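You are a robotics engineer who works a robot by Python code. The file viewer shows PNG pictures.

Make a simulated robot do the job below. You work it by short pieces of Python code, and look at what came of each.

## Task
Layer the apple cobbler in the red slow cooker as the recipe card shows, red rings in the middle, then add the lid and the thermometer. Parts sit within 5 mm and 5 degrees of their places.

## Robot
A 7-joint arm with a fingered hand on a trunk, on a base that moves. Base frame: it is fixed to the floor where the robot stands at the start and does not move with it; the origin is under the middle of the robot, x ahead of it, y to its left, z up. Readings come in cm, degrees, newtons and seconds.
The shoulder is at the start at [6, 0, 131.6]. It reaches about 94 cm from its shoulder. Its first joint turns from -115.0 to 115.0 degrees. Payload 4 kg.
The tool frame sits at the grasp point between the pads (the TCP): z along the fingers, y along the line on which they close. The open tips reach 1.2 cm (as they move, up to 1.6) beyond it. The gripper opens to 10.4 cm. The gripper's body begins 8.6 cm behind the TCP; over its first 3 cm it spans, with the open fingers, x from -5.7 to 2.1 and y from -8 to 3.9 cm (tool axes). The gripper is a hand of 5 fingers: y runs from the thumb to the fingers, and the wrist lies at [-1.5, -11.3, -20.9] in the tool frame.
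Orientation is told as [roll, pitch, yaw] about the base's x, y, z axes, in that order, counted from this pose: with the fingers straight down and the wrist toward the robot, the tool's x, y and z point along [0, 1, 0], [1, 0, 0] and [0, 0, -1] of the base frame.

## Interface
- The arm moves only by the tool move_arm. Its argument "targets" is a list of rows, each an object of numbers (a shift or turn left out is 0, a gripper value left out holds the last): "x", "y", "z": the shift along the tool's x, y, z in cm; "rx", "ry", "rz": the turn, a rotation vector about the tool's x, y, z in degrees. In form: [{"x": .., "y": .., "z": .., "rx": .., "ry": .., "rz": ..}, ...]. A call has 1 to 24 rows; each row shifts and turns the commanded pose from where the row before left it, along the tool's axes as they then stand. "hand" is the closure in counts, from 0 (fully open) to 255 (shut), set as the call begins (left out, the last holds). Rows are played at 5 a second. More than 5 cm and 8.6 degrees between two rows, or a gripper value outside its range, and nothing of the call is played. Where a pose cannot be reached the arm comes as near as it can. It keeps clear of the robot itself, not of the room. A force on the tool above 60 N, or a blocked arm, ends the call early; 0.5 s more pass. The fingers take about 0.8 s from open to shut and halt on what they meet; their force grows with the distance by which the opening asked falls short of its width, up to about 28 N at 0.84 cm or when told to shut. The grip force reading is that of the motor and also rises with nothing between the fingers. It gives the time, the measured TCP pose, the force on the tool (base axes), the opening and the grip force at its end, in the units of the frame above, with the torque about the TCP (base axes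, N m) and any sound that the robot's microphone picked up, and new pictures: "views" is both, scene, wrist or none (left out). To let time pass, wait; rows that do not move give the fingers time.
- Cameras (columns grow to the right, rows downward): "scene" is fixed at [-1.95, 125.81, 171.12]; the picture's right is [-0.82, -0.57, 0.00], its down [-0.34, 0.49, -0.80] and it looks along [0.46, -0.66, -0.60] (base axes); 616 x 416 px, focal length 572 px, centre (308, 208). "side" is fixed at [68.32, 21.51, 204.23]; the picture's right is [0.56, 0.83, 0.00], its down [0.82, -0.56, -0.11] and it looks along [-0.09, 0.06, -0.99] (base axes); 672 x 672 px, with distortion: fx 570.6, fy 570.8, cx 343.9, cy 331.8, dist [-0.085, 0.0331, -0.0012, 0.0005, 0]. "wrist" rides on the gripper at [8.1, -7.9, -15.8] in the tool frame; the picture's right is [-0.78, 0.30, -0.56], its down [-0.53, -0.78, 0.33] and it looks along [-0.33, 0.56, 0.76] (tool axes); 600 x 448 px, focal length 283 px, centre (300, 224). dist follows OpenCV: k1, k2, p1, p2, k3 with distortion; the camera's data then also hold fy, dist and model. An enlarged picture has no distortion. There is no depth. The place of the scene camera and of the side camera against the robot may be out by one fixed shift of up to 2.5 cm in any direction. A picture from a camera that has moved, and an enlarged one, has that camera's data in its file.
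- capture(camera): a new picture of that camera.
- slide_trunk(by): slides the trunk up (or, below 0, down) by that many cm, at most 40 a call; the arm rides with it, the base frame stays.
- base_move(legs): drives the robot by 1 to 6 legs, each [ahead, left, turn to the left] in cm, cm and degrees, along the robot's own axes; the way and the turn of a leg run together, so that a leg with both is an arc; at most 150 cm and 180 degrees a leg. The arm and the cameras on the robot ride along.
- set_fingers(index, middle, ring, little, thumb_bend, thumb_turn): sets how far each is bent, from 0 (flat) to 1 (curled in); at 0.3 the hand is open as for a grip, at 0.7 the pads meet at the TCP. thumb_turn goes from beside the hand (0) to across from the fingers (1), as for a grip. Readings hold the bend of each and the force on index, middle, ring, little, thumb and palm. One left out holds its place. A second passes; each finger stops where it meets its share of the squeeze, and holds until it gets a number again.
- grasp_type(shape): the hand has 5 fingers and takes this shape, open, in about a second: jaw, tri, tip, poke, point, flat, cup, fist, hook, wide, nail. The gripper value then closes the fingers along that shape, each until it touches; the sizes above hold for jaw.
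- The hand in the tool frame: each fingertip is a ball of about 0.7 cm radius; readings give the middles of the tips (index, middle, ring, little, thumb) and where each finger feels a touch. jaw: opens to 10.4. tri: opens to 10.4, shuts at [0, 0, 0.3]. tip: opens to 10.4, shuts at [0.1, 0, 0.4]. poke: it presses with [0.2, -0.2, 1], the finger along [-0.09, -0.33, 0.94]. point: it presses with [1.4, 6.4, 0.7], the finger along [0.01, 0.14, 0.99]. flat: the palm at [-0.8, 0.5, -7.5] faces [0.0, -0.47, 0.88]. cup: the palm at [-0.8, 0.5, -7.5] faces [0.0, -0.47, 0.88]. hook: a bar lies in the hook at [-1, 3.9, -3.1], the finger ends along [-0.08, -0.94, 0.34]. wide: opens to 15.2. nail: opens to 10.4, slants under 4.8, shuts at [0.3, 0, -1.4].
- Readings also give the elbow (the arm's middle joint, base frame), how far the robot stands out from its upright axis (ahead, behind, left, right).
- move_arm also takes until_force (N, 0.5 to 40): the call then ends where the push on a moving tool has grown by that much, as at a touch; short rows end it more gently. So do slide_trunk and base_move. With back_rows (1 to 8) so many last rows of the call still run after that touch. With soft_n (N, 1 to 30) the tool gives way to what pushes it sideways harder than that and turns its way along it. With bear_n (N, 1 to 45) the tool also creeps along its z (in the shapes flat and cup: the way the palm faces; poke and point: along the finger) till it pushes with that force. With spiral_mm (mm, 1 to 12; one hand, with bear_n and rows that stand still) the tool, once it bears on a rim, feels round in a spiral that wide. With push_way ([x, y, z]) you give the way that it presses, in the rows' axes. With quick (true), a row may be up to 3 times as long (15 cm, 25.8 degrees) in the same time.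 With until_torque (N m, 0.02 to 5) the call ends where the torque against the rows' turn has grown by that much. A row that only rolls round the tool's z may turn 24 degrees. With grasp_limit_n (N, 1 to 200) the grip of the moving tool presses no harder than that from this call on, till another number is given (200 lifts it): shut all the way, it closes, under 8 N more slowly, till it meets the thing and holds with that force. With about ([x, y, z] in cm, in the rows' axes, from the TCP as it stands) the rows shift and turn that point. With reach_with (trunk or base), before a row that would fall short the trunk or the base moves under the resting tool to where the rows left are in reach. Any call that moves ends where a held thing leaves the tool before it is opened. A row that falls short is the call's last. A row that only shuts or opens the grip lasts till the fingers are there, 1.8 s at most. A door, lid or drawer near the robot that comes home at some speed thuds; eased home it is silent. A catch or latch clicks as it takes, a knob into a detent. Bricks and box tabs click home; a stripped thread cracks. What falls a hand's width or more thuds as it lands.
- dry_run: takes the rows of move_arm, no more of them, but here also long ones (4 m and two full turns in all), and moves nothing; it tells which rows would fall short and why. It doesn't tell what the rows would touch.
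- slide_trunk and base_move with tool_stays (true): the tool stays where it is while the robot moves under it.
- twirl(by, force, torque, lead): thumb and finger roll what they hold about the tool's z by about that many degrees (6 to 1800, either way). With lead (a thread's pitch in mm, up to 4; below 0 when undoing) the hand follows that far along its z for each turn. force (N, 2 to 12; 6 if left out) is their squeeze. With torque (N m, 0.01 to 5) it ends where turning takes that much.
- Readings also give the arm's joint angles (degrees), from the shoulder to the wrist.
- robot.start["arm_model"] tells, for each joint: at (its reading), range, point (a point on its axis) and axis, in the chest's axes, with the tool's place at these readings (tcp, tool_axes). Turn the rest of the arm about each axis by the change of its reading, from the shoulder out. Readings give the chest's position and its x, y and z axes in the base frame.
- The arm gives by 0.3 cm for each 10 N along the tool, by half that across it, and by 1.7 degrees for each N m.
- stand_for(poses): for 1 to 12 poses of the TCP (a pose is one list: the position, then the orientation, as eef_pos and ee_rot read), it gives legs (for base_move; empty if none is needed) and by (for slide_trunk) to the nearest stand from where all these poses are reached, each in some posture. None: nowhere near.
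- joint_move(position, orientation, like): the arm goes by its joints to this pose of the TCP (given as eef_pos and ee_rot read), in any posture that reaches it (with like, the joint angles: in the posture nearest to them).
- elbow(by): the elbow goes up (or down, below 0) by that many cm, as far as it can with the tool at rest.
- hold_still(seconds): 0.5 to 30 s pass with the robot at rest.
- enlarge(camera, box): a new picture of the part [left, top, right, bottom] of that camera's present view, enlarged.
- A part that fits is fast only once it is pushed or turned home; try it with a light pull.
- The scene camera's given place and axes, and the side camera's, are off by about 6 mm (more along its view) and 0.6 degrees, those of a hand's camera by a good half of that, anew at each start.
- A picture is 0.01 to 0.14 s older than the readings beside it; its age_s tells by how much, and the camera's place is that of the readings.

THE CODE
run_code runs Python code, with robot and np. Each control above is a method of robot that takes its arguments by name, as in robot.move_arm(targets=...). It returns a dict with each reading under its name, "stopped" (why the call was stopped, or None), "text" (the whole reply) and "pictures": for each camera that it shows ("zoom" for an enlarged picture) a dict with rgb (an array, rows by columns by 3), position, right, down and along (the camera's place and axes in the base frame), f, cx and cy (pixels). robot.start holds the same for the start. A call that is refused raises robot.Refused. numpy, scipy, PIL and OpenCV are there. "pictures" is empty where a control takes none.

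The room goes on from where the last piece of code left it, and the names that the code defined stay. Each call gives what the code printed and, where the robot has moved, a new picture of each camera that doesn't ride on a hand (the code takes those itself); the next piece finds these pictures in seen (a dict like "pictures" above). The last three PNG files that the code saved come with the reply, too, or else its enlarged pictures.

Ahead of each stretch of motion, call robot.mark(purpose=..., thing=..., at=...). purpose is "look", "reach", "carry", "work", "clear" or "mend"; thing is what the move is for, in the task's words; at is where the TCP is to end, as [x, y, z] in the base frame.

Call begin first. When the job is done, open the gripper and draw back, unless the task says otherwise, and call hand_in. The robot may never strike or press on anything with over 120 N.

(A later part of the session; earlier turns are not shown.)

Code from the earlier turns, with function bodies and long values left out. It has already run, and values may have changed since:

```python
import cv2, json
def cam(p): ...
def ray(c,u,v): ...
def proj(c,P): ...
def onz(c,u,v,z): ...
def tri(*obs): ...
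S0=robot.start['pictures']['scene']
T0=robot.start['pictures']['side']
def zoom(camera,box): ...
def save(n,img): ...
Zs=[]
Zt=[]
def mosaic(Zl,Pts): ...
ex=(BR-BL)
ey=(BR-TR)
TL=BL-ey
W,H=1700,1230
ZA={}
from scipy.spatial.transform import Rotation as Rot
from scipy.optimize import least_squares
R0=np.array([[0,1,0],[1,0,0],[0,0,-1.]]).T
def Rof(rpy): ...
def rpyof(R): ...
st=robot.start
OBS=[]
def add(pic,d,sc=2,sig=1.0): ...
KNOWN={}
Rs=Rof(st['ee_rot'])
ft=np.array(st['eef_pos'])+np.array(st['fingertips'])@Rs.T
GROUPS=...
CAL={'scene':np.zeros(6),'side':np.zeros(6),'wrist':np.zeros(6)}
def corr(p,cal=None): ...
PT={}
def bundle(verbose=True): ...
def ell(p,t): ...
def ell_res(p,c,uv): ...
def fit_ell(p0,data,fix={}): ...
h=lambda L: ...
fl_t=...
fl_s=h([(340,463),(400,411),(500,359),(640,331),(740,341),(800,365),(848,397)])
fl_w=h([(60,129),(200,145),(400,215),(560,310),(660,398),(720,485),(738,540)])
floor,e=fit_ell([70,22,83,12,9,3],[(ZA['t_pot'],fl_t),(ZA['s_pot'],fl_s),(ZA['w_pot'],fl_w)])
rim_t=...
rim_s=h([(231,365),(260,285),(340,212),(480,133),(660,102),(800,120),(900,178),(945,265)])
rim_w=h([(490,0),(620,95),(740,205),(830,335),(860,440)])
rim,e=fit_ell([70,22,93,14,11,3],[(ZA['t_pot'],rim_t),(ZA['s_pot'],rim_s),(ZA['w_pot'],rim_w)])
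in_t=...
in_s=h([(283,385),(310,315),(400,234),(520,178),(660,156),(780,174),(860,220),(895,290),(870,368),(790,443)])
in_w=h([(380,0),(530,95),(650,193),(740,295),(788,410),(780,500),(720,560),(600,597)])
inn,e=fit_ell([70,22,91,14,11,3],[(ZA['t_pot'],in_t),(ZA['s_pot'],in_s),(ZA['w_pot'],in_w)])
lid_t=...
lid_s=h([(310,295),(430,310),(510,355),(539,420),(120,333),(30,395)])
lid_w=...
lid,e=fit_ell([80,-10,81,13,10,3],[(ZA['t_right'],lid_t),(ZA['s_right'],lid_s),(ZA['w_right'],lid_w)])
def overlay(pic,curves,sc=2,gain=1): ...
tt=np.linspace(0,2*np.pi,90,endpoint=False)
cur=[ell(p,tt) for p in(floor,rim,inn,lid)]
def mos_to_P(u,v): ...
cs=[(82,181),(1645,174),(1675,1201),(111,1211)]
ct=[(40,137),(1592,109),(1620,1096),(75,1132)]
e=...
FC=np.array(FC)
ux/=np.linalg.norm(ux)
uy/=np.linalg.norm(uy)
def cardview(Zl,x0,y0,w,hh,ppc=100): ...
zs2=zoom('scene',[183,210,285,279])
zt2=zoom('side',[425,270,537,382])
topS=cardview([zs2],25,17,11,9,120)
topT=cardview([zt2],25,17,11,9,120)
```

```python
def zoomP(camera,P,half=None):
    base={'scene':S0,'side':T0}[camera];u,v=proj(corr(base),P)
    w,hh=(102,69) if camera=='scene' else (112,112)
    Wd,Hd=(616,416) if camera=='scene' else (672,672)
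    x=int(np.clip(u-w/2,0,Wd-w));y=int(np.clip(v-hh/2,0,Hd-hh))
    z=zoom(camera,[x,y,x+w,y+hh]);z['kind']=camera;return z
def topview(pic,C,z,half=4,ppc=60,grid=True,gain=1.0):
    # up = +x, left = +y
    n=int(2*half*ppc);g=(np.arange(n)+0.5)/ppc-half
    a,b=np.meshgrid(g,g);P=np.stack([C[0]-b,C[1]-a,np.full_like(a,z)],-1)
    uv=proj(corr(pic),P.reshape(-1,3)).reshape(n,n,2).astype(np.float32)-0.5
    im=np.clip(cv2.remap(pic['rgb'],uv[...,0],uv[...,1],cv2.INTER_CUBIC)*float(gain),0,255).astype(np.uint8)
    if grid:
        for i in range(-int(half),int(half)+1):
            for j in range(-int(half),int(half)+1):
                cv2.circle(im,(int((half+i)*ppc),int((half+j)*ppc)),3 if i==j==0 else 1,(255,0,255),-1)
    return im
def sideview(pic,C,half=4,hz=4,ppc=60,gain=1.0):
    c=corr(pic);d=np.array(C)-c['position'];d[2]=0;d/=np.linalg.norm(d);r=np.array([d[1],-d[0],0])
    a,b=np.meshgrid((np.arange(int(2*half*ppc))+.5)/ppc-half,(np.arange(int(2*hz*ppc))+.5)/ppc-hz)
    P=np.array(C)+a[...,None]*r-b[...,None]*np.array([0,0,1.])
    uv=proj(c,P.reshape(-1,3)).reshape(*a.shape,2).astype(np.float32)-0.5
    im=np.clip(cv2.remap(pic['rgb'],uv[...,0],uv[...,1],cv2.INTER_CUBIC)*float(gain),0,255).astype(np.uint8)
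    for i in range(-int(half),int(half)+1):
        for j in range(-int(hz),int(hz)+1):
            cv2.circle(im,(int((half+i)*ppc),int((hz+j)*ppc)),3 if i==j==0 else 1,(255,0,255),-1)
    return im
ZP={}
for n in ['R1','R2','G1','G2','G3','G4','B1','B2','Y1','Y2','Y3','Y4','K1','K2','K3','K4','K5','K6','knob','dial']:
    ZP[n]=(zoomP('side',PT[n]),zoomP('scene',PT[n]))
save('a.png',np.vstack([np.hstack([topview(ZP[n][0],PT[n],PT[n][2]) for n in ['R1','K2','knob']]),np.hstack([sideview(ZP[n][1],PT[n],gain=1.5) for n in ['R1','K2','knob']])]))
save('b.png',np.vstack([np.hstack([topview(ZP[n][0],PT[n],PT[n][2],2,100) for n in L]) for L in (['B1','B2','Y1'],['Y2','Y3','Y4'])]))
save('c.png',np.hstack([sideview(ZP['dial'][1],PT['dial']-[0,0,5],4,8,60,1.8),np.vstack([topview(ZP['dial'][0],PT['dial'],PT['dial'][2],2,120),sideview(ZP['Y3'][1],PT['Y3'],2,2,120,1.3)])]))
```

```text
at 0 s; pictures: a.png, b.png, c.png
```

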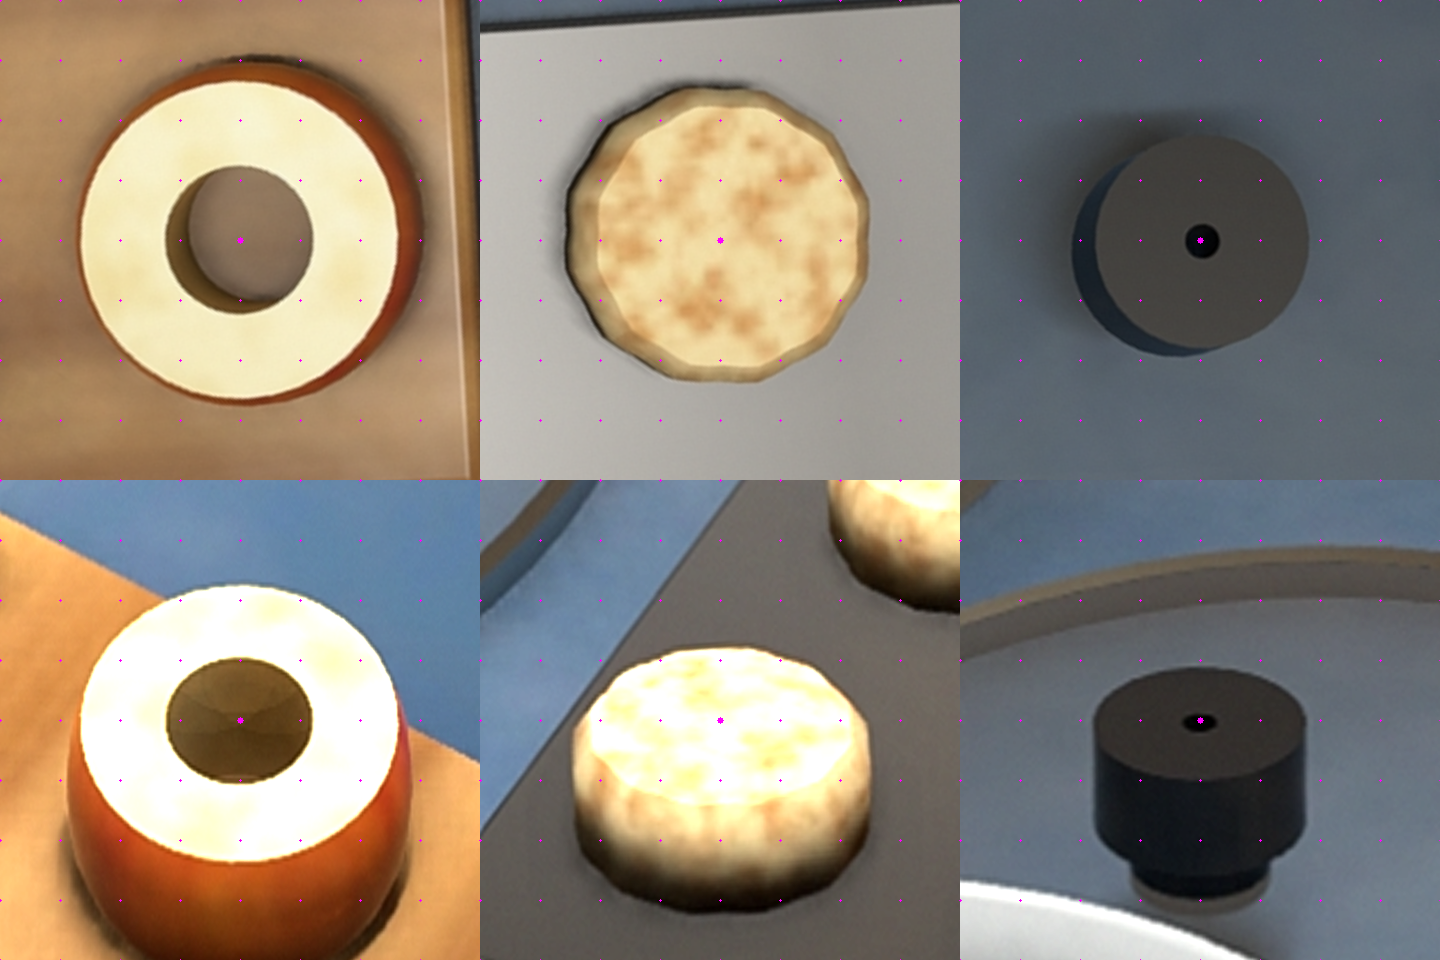

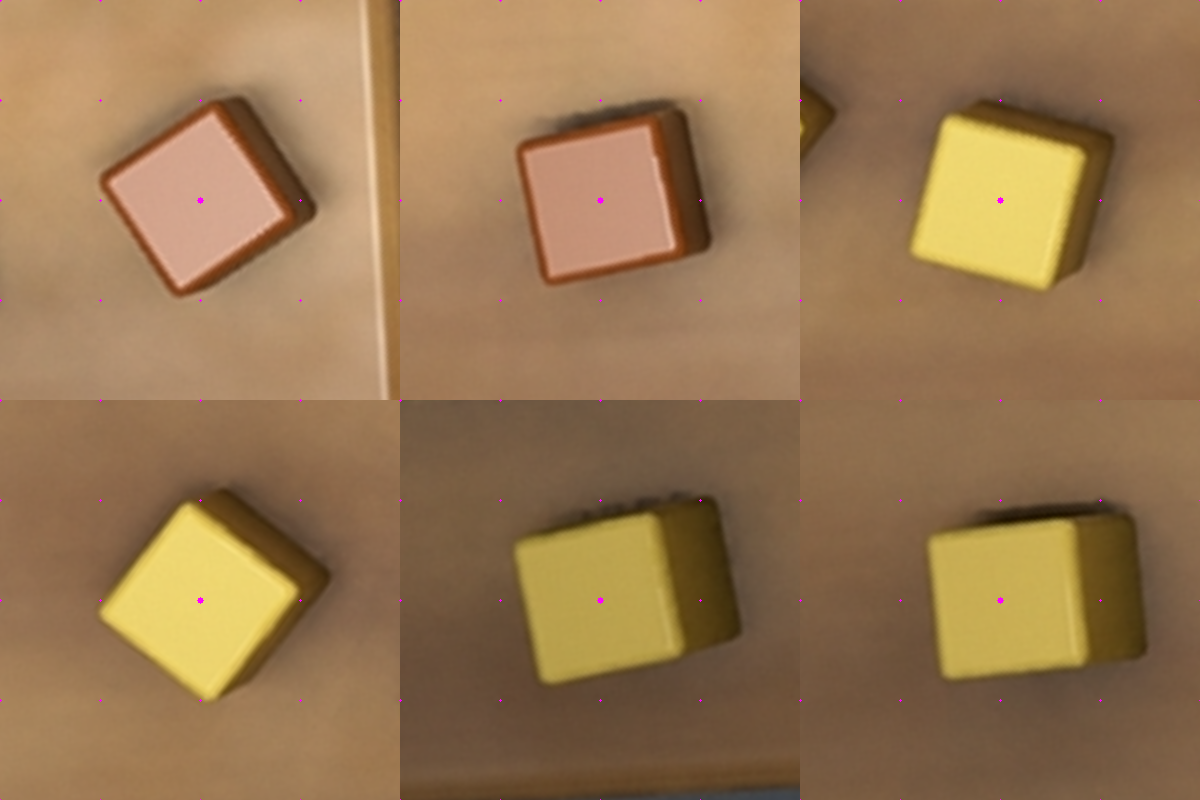

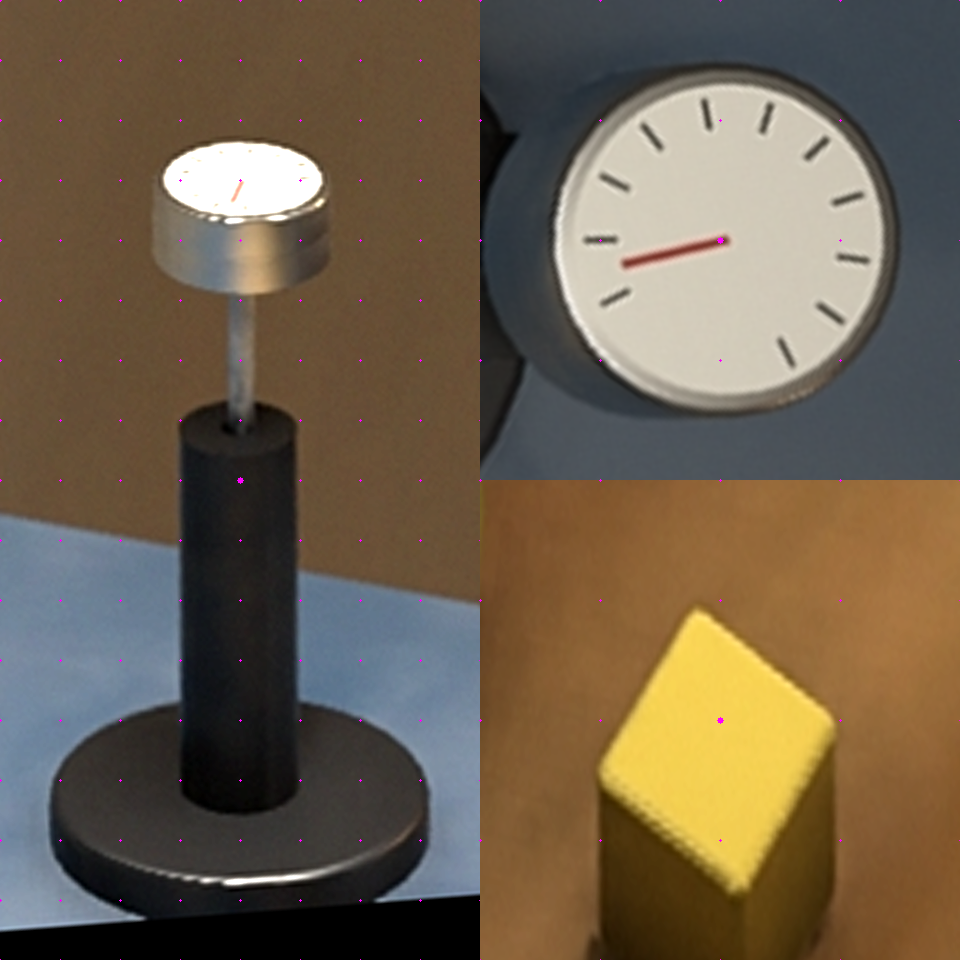

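```python
AM=st['arm_model'];Q0=np.array(AM['at']);AX=np.array(AM['axis']);AX/=np.linalg.norm(AX,axis=1)[:,None];AP=np.array(AM['point']);QR=np.array(AM['range'])
TCP0=np.array(AM['tcp']);RT0=np.array(AM['tool_axes']).T
def fk(q,full=False):
    R=np.eye(3);t=np.zeros(3);pts=[]
    for i in range(7):
        pts.append(R@AP[i]+t)
        Ri=Rot.from_rotvec(AX[i]*np.radians(q[i]-Q0[i])).as_matrix()
        t=t+R@(AP[i]-Ri@AP[i]);R=R@Ri
    return (R@TCP0+t,R@RT0,pts) if full else (R@TCP0+t,R@RT0)
def ik(p,R,chest,q0=Q0,w=0.004):
    def f(q):
        pp,RR=fk(q);return np.concatenate([pp+chest-p,Rot.from_matrix(RR@R.T).as_rotvec()*30,w*(q-q0)])
    s=least_squares(f,np.clip(q0,QR[:,0]+6,QR[:,1]-6),bounds=(QR[:,0]+5,QR[:,1]-5))
    return s.x,np.linalg.norm(s.fun[:6])
tests=[('G4',[55,78.5,82.3],45),('G4',[55,78.5,82.3],-45),('Y4',[61,78,82.3],5),('Y3',[50,76,82.3],12),('R1',[54.5,45,82.3],0),('R1',[54.5,45,82.3],90),('R1',[54.5,45,82.3],-45),
('pot',[70,23,85],0),('pot',[73,16,85],-90),('pot',[73,16,85],-132),('pot',[67,16,85],138),('pot',[67,16,85],93),('pot',[67,29,85],48),('pot',[73,29,105],-45),
('K1',[55.5,-4,82],45),('K6',[63.6,-21,82],45),('K6',[63.6,-21,82],-45),('K5',[56,-21,82],-132),('K1',[55.5,-4,82],138),('knob',[80.5,-10,84],-30),('dial',[72.4,-31.4,91],-30),('dial',[72.4,-31.4,105],-30)]
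for chest in ([14,22,131.6],[16,20,122]):
    print(chest)
    for n,p,y in tests:
        q,e=ik(np.array(p),Rof([0,0,y]),np.array(chest));print(' ',n,y,np.round(q),round(e,2))
print(robot.stand_for(poses=[list(p)+[0,0,y] for n,p,y in tests if (n,y) in [('G4',45),('G4',-45),('dial',-30),('knob',-30),('pot',0),('K6',45),('pot',-90),('R1',0)]])['text'])
```

```text
[14, 22, 131.6]
  G4 45 [ -52.   91.   14.   55. -104.   16.  102.] 0.01
  G4 -45 [-66. 110.  26.   7. -61.  79. 125.] 3.51
  Y4 5 [-56. 101.  17.  30. -71.  44.  97.] 0.02
  Y3 12 [-63.  89.  10.  59. -85.  37. 123.] 0.01
  R1 0 [-81.  92. -36. 105.   2. -22.  82.] 0.01
  R1 90 [ -5.  81.  14.  95. -89. -23.   7.] 0.01
  R1 -45 [-50.  80.  -0.  92. -75.  38. 167.] 0.01
  pot 0 [-23.  81. -26.  97. -19. -33.  46.] 0.01
  pot -90 [ -6.  82.  -0.  68. -53.  48. 139.] 0.01
  pot -132 [  1.  92.  10.  44. -38.  77. 153.] 0.01
  pot 138 [   7.   89.  -12.   50. -149.  -77.   14.] 0.01
  pot 93 [  17.   83.   -4.   68. -132.  -57.   32.] 0.01
  pot 48 [  1.  76.  -3.  93. -65. -33.  19.] 0.01
  pot -45 [-17.  49.   1.  97. -68.  36. 120.] 0.0
  K1 45 [  48.   82.   -4.   80. -112.  -44.   25.] 0.0
  K6 45 [  53.  110.  -24.    9. -117.  -74.   64.] 0.08
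  K6 -45 [ 29.  89. -27.  69. -41. -19.  67.] 0.01
  K5 -132 [ 36.  89.  -4.  58. -47.  48. 133.] 0.01
  K1 138 [  27.   92.  -17.   54. -156.  -75.   -5.] 0.01
  knob -30 [ 34.  90.  11.  51. -77.   7.  67.] 0.02
  dial -30 [  42.   93.  -29.   31. -112.  -31.  126.] 0.02
  dial -30 [  38.   76.  -31.   45. -116.  -37.  128.] 0.02
[16, 20, 122]
  G4 45 [-54.  77.  14.  65. -89.  18.  91.] 0.01
  G4 -45 [-68. 102.  26.   7. -60.  88. 122.] 1.89
  Y4 5 [-57.  86.  16.  44. -69.  47.  99.] 0.01
  Y3 12 [-64.  76.  13.  68. -79.  42. 118.] 0.01
  R1 0 [-88.  77. -41. 116. -12. -18.  92.] 0.01
  R1 90 [ -9.  65.  14. 108. -86. -23.  12.] 0.01
  R1 -45 [-52.  64.   2. 102. -67.  42. 160.] 0.01
  pot 0 [-29.  65. -30. 110. -25. -31.  50.] 0.01
  pot -90 [ -9.  67.  -1.  82. -49.  50. 138.] 0.01
  pot -132 [ -2.  75.   6.  62. -31.  76. 154.] 0.01
  pot 138 [   7.   72.   -7.   69. -155.  -75.   17.] 0.01
  pot 93 [  17.   66.   -2.   84. -134.  -55.   34.] 0.01
  pot 48 [ -1.  59.  -2. 106. -67. -31.  23.] 0.01
  pot -45 [-15.  36.   8. 100. -59.  45. 109.] 0.0
  K1 45 [  48.   66.   -3.   97. -113.  -44.   25.] 0.0
  K6 45 [  49.   84.  -15.   48. -123.  -68.   51.] 0.01
  K6 -45 [ 26.  73. -28.  87. -44. -22.  67.] 0.01
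  K5 -132 [ 33.  72.  -8.  77. -44.  45. 132.] 0.01
  K1 138 [  25.   75.  -16.   74. -159.  -72.   -6.] 0.01
  knob -30 [ 28.  72.   0.  71. -83.   1.  84.] 0.01
  dial -30 [  38.   75.  -26.   54. -110.  -31.  117.] 0.01
  dial -30 [  35.   62.  -33.   56. -119.  -41.  128.] 0.01
legs: [[30.0, 22.5, 0.0], [0.0, 0.0, -15.0]]
by: -20.0
at 0 s; pictures: scene, side
```

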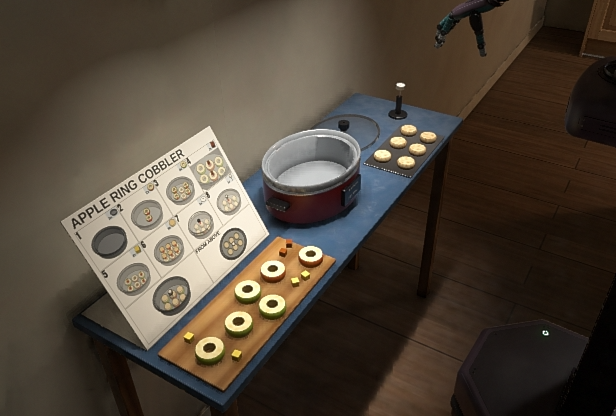

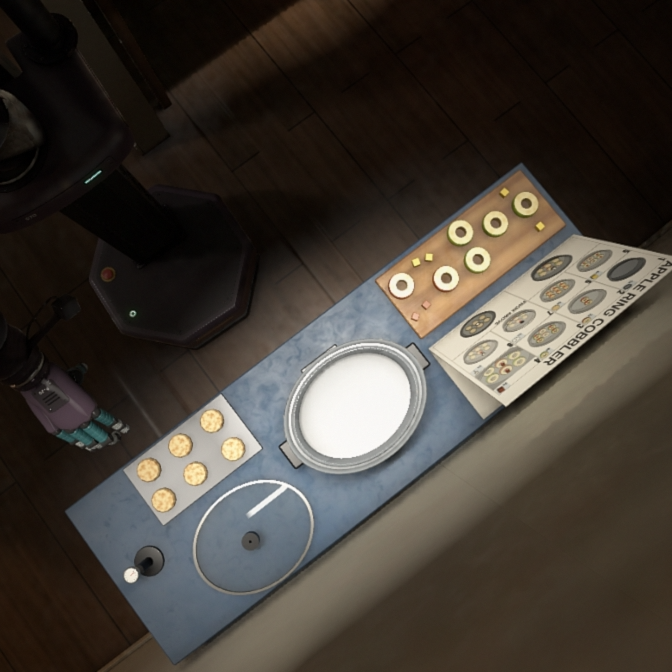

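```python
robot.mark(purpose="reach",thing="red apple ring",at=[61.6,15,104])
r=robot.base_move(legs=[[15,24,0]]);print(r['text'])
r=robot.slide_trunk(by=-12)
r=robot.grasp_type(shape="tip");print(r['text']);LAST=r
def wrist(box=None):
    r=robot.capture(camera='wrist') if box is None else robot.enlarge(camera='wrist',box=[int(b) for b in box])
    p=r['pictures']['wrist' if box is None else 'zoom'];p['kind']='wrist'
    rr=r if 'eef_pos' in r else LAST
    p['tcp']=np.array(rr['eef_pos']);p['R']=Rof(rr['ee_rot']);return p
Wa=wrist();save('a.png',Wa['rgb'])
P=np.array(r['eef_pos'])
Ha=zoomP('scene',P+[0,0,6]);Hb=zoomP('side',P+[0,0,6])
save('b.png',cv2.resize(np.clip(Ha['rgb']*1.5,0,255).astype(np.uint8),None,fx=2,fy=2));save('c.png',np.clip(Hb['rgb']*1.5,0,255))
```

```text
t: 2.4
eef_pos: [61.31, 15.1, 115.7]
ee_rot: [0.0, 0.1, -0.1]
wrist_force: [-0.8, 0.1, 0.7]
moment: [-0.02, 0.0, -0.02]
opening: 10.37
finger_force: 0.0
shape: jaw
bend: [0.3, 0.3, 0.3, 0.3, 0.3, 0.97]
finger forces: [0.0, 0.0, 0.0, 0.0, 0.0, 0.0]
fingertips: [[0.61, 5.85, 0.27], [-1.18, 5.88, 0.45], [-2.74, 5.9, -0.01], [-4.37, 5.66, -1.93], [-0.03, -5.91, 0.17]]
joint angles: [16.9, 17.4, -3.5, 126.6, -93.2, -12.9, 77.5]
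elbow: [30.64, 21.04, 164.74]
trunk travel left (down, up): [-89.6, 9.4]
robot x, y, heading: [14.63, 24.08, -0.1]
stands out: [54.2, 27.6, 27.6, 27.6]
chest position: [14.86, 24.17, 131.57]
chest axes: [[1.0, -0.0013, -0.0012], [0.0013, 1.0, -0.0005], [0.0012, 0.0005, 1.0]]
t: 5.3
eef_pos: [61.25, 15.02, 103.69]
ee_rot: [0.0, 0.1, -0.1]
wrist_force: [0.1, -0.6, -0.6]
moment: [-0.03, 0.02, 0.01]
opening: 10.34
finger_force: 0.0
shape: tip
bend: [0.31, 0.92, 0.91, 0.92, 0.3, 0.97]
finger forces: [0.0, 0.2, 0.0, 0.0, 0.0, 0.0]
fingertips: [[0.05, 5.78, 0.29], [-0.9, -0.32, -4.69], [-2.52, -0.86, -4.88], [-3.72, -0.96, -5.64], [-0.03, -5.91, 0.17]]
joint angles: [16.9, 17.4, -3.6, 126.6, -93.0, -12.9, 77.3]
elbow: [30.72, 21.29, 152.85]
trunk travel left (down, up): [-77.6, 21.4]
robot x, y, heading: [14.64, 24.09, -0.1]
stands out: [53.3, 27.6, 27.6, 27.6]
chest position: [14.76, 24.2, 119.63]
chest axes: [[1.0, -0.0014, -0.001], [0.0014, 1.0, -0.0003], [0.001, 0.0003, 1.0]]
at 5 s; pictures: scene, side, a.png, b.png, c.png
```

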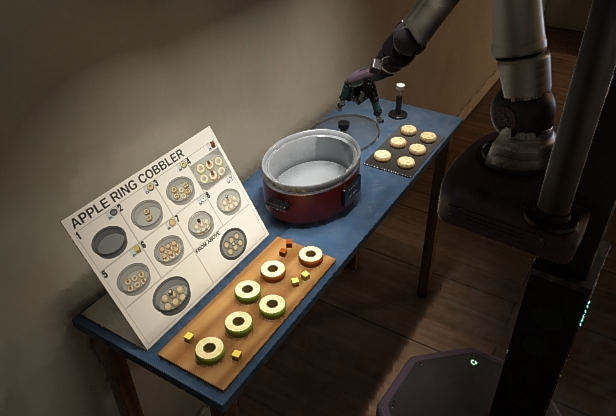

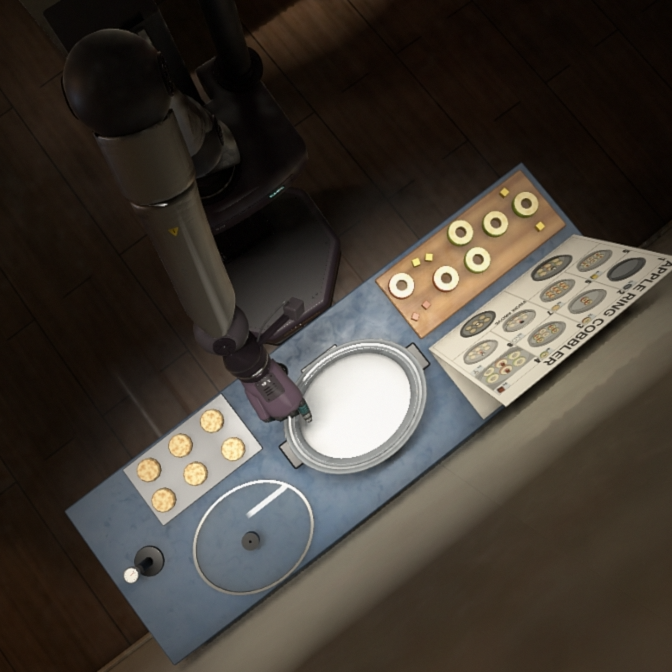

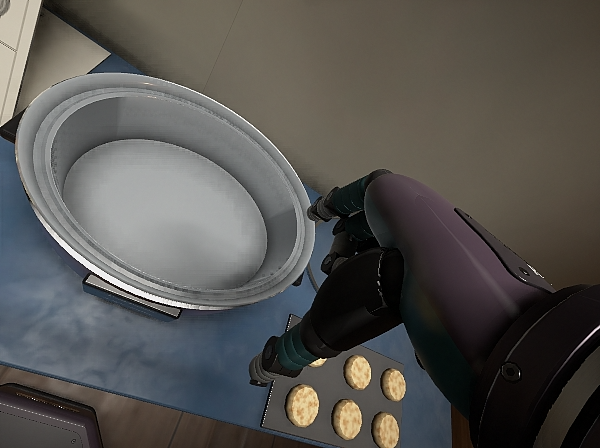

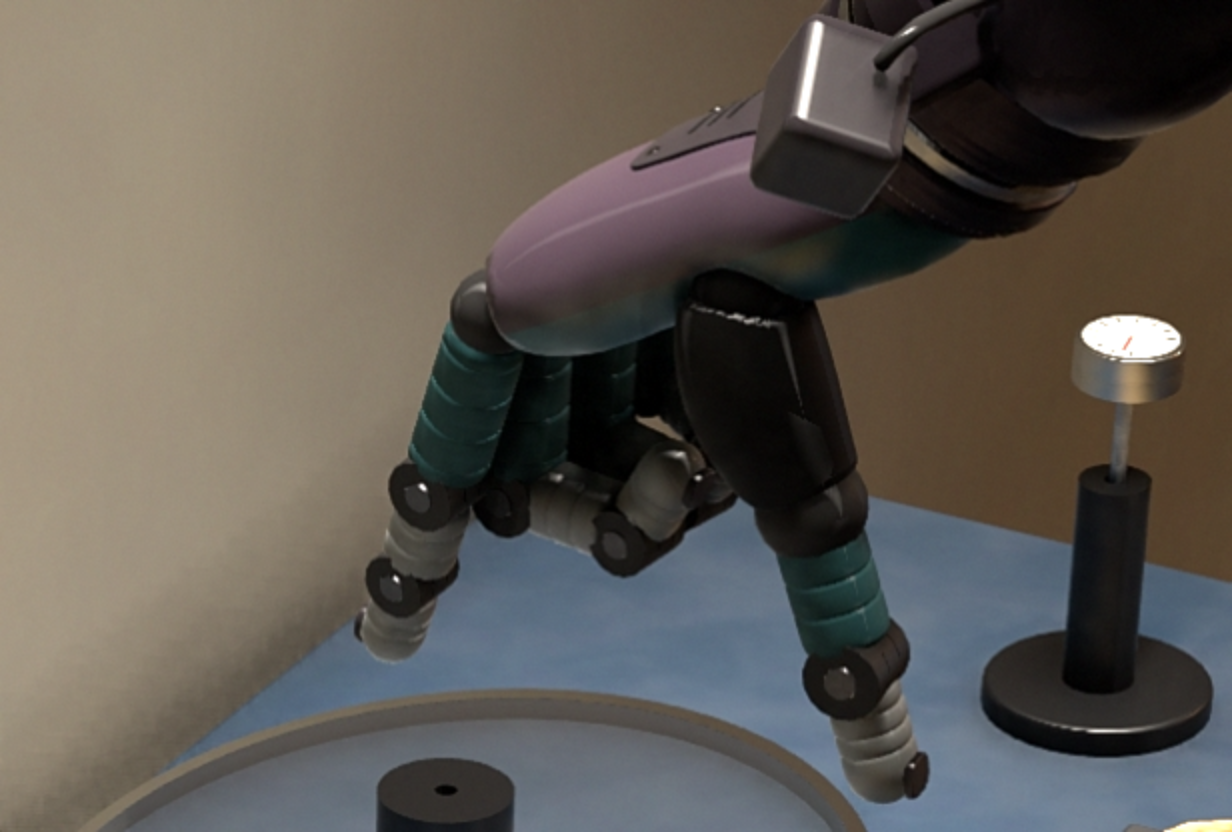

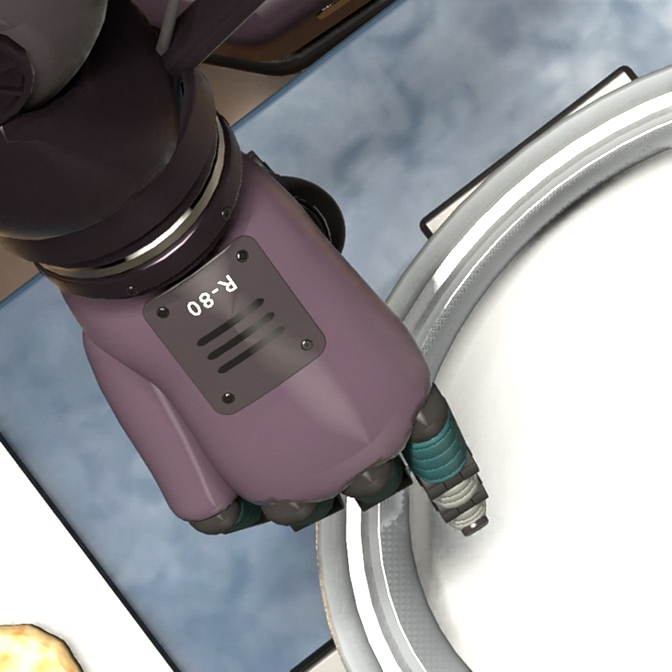

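```python
def toolview(pic,rd,o,e1,e2,r1,r2,ppc=50,gain=1.5):
    R=Rof(rd['ee_rot']);p=np.array(rd['eef_pos'])
    a,b=np.meshgrid(np.arange(r1[0],r1[1],1/ppc),np.arange(r2[0],r2[1],1/ppc))
    P=p+(np.array(o)+a[...,None]*np.array(e1)+b[...,None]*np.array(e2))@R.T
    uv=proj(corr(pic),P.reshape(-1,3)).reshape(*a.shape,2).astype(np.float32)-0.5
    im=np.clip(cv2.remap(pic['rgb'],uv[...,0],uv[...,1],cv2.INTER_CUBIC)*float(gain),0,255).astype(np.uint8)
    for i in range(r1[0],r1[1]):
        for j in range(r2[0],r2[1]):
            pt=(int((i-r1[0])*ppc),int((j-r2[0])*ppc));cv2.circle(im,pt,3 if (i%5==0 and j%5==0) else 1,(255,0,255) if i and j else (0,255,0),-1)
            if i%5==0 and j%5==0: cv2.putText(im,f'{i},{j}',(pt[0]+4,pt[1]-4),0,0.45,(255,255,0),1)
    return im
save('a.png',toolview(Ha,LAST,[0,0,0],[0,1,0],[0,0,1],(-12,9),(-16,3)))
save('b.png',toolview(Hb,LAST,[0,0,-9],[1,0,0],[0,1,0],(-8,6),(-10,9),gain=1.2))
Wb=wrist([180,130,430,400]);save('c.png',cv2.resize(np.clip(Wb['rgb']*1.6,0,255).astype(np.uint8),None,fx=2,fy=2,interpolation=cv2.INTER_CUBIC))
RD1=LAST
print(Wa['tcp'],Wb['tcp'],Wb['position'])
```

```text
[ 61.25  15.02 103.69] [ 61.25  15.02 103.69] [ 53.45  23.14 119.56]
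at 5 s; pictures: a.png, b.png, c.png
```

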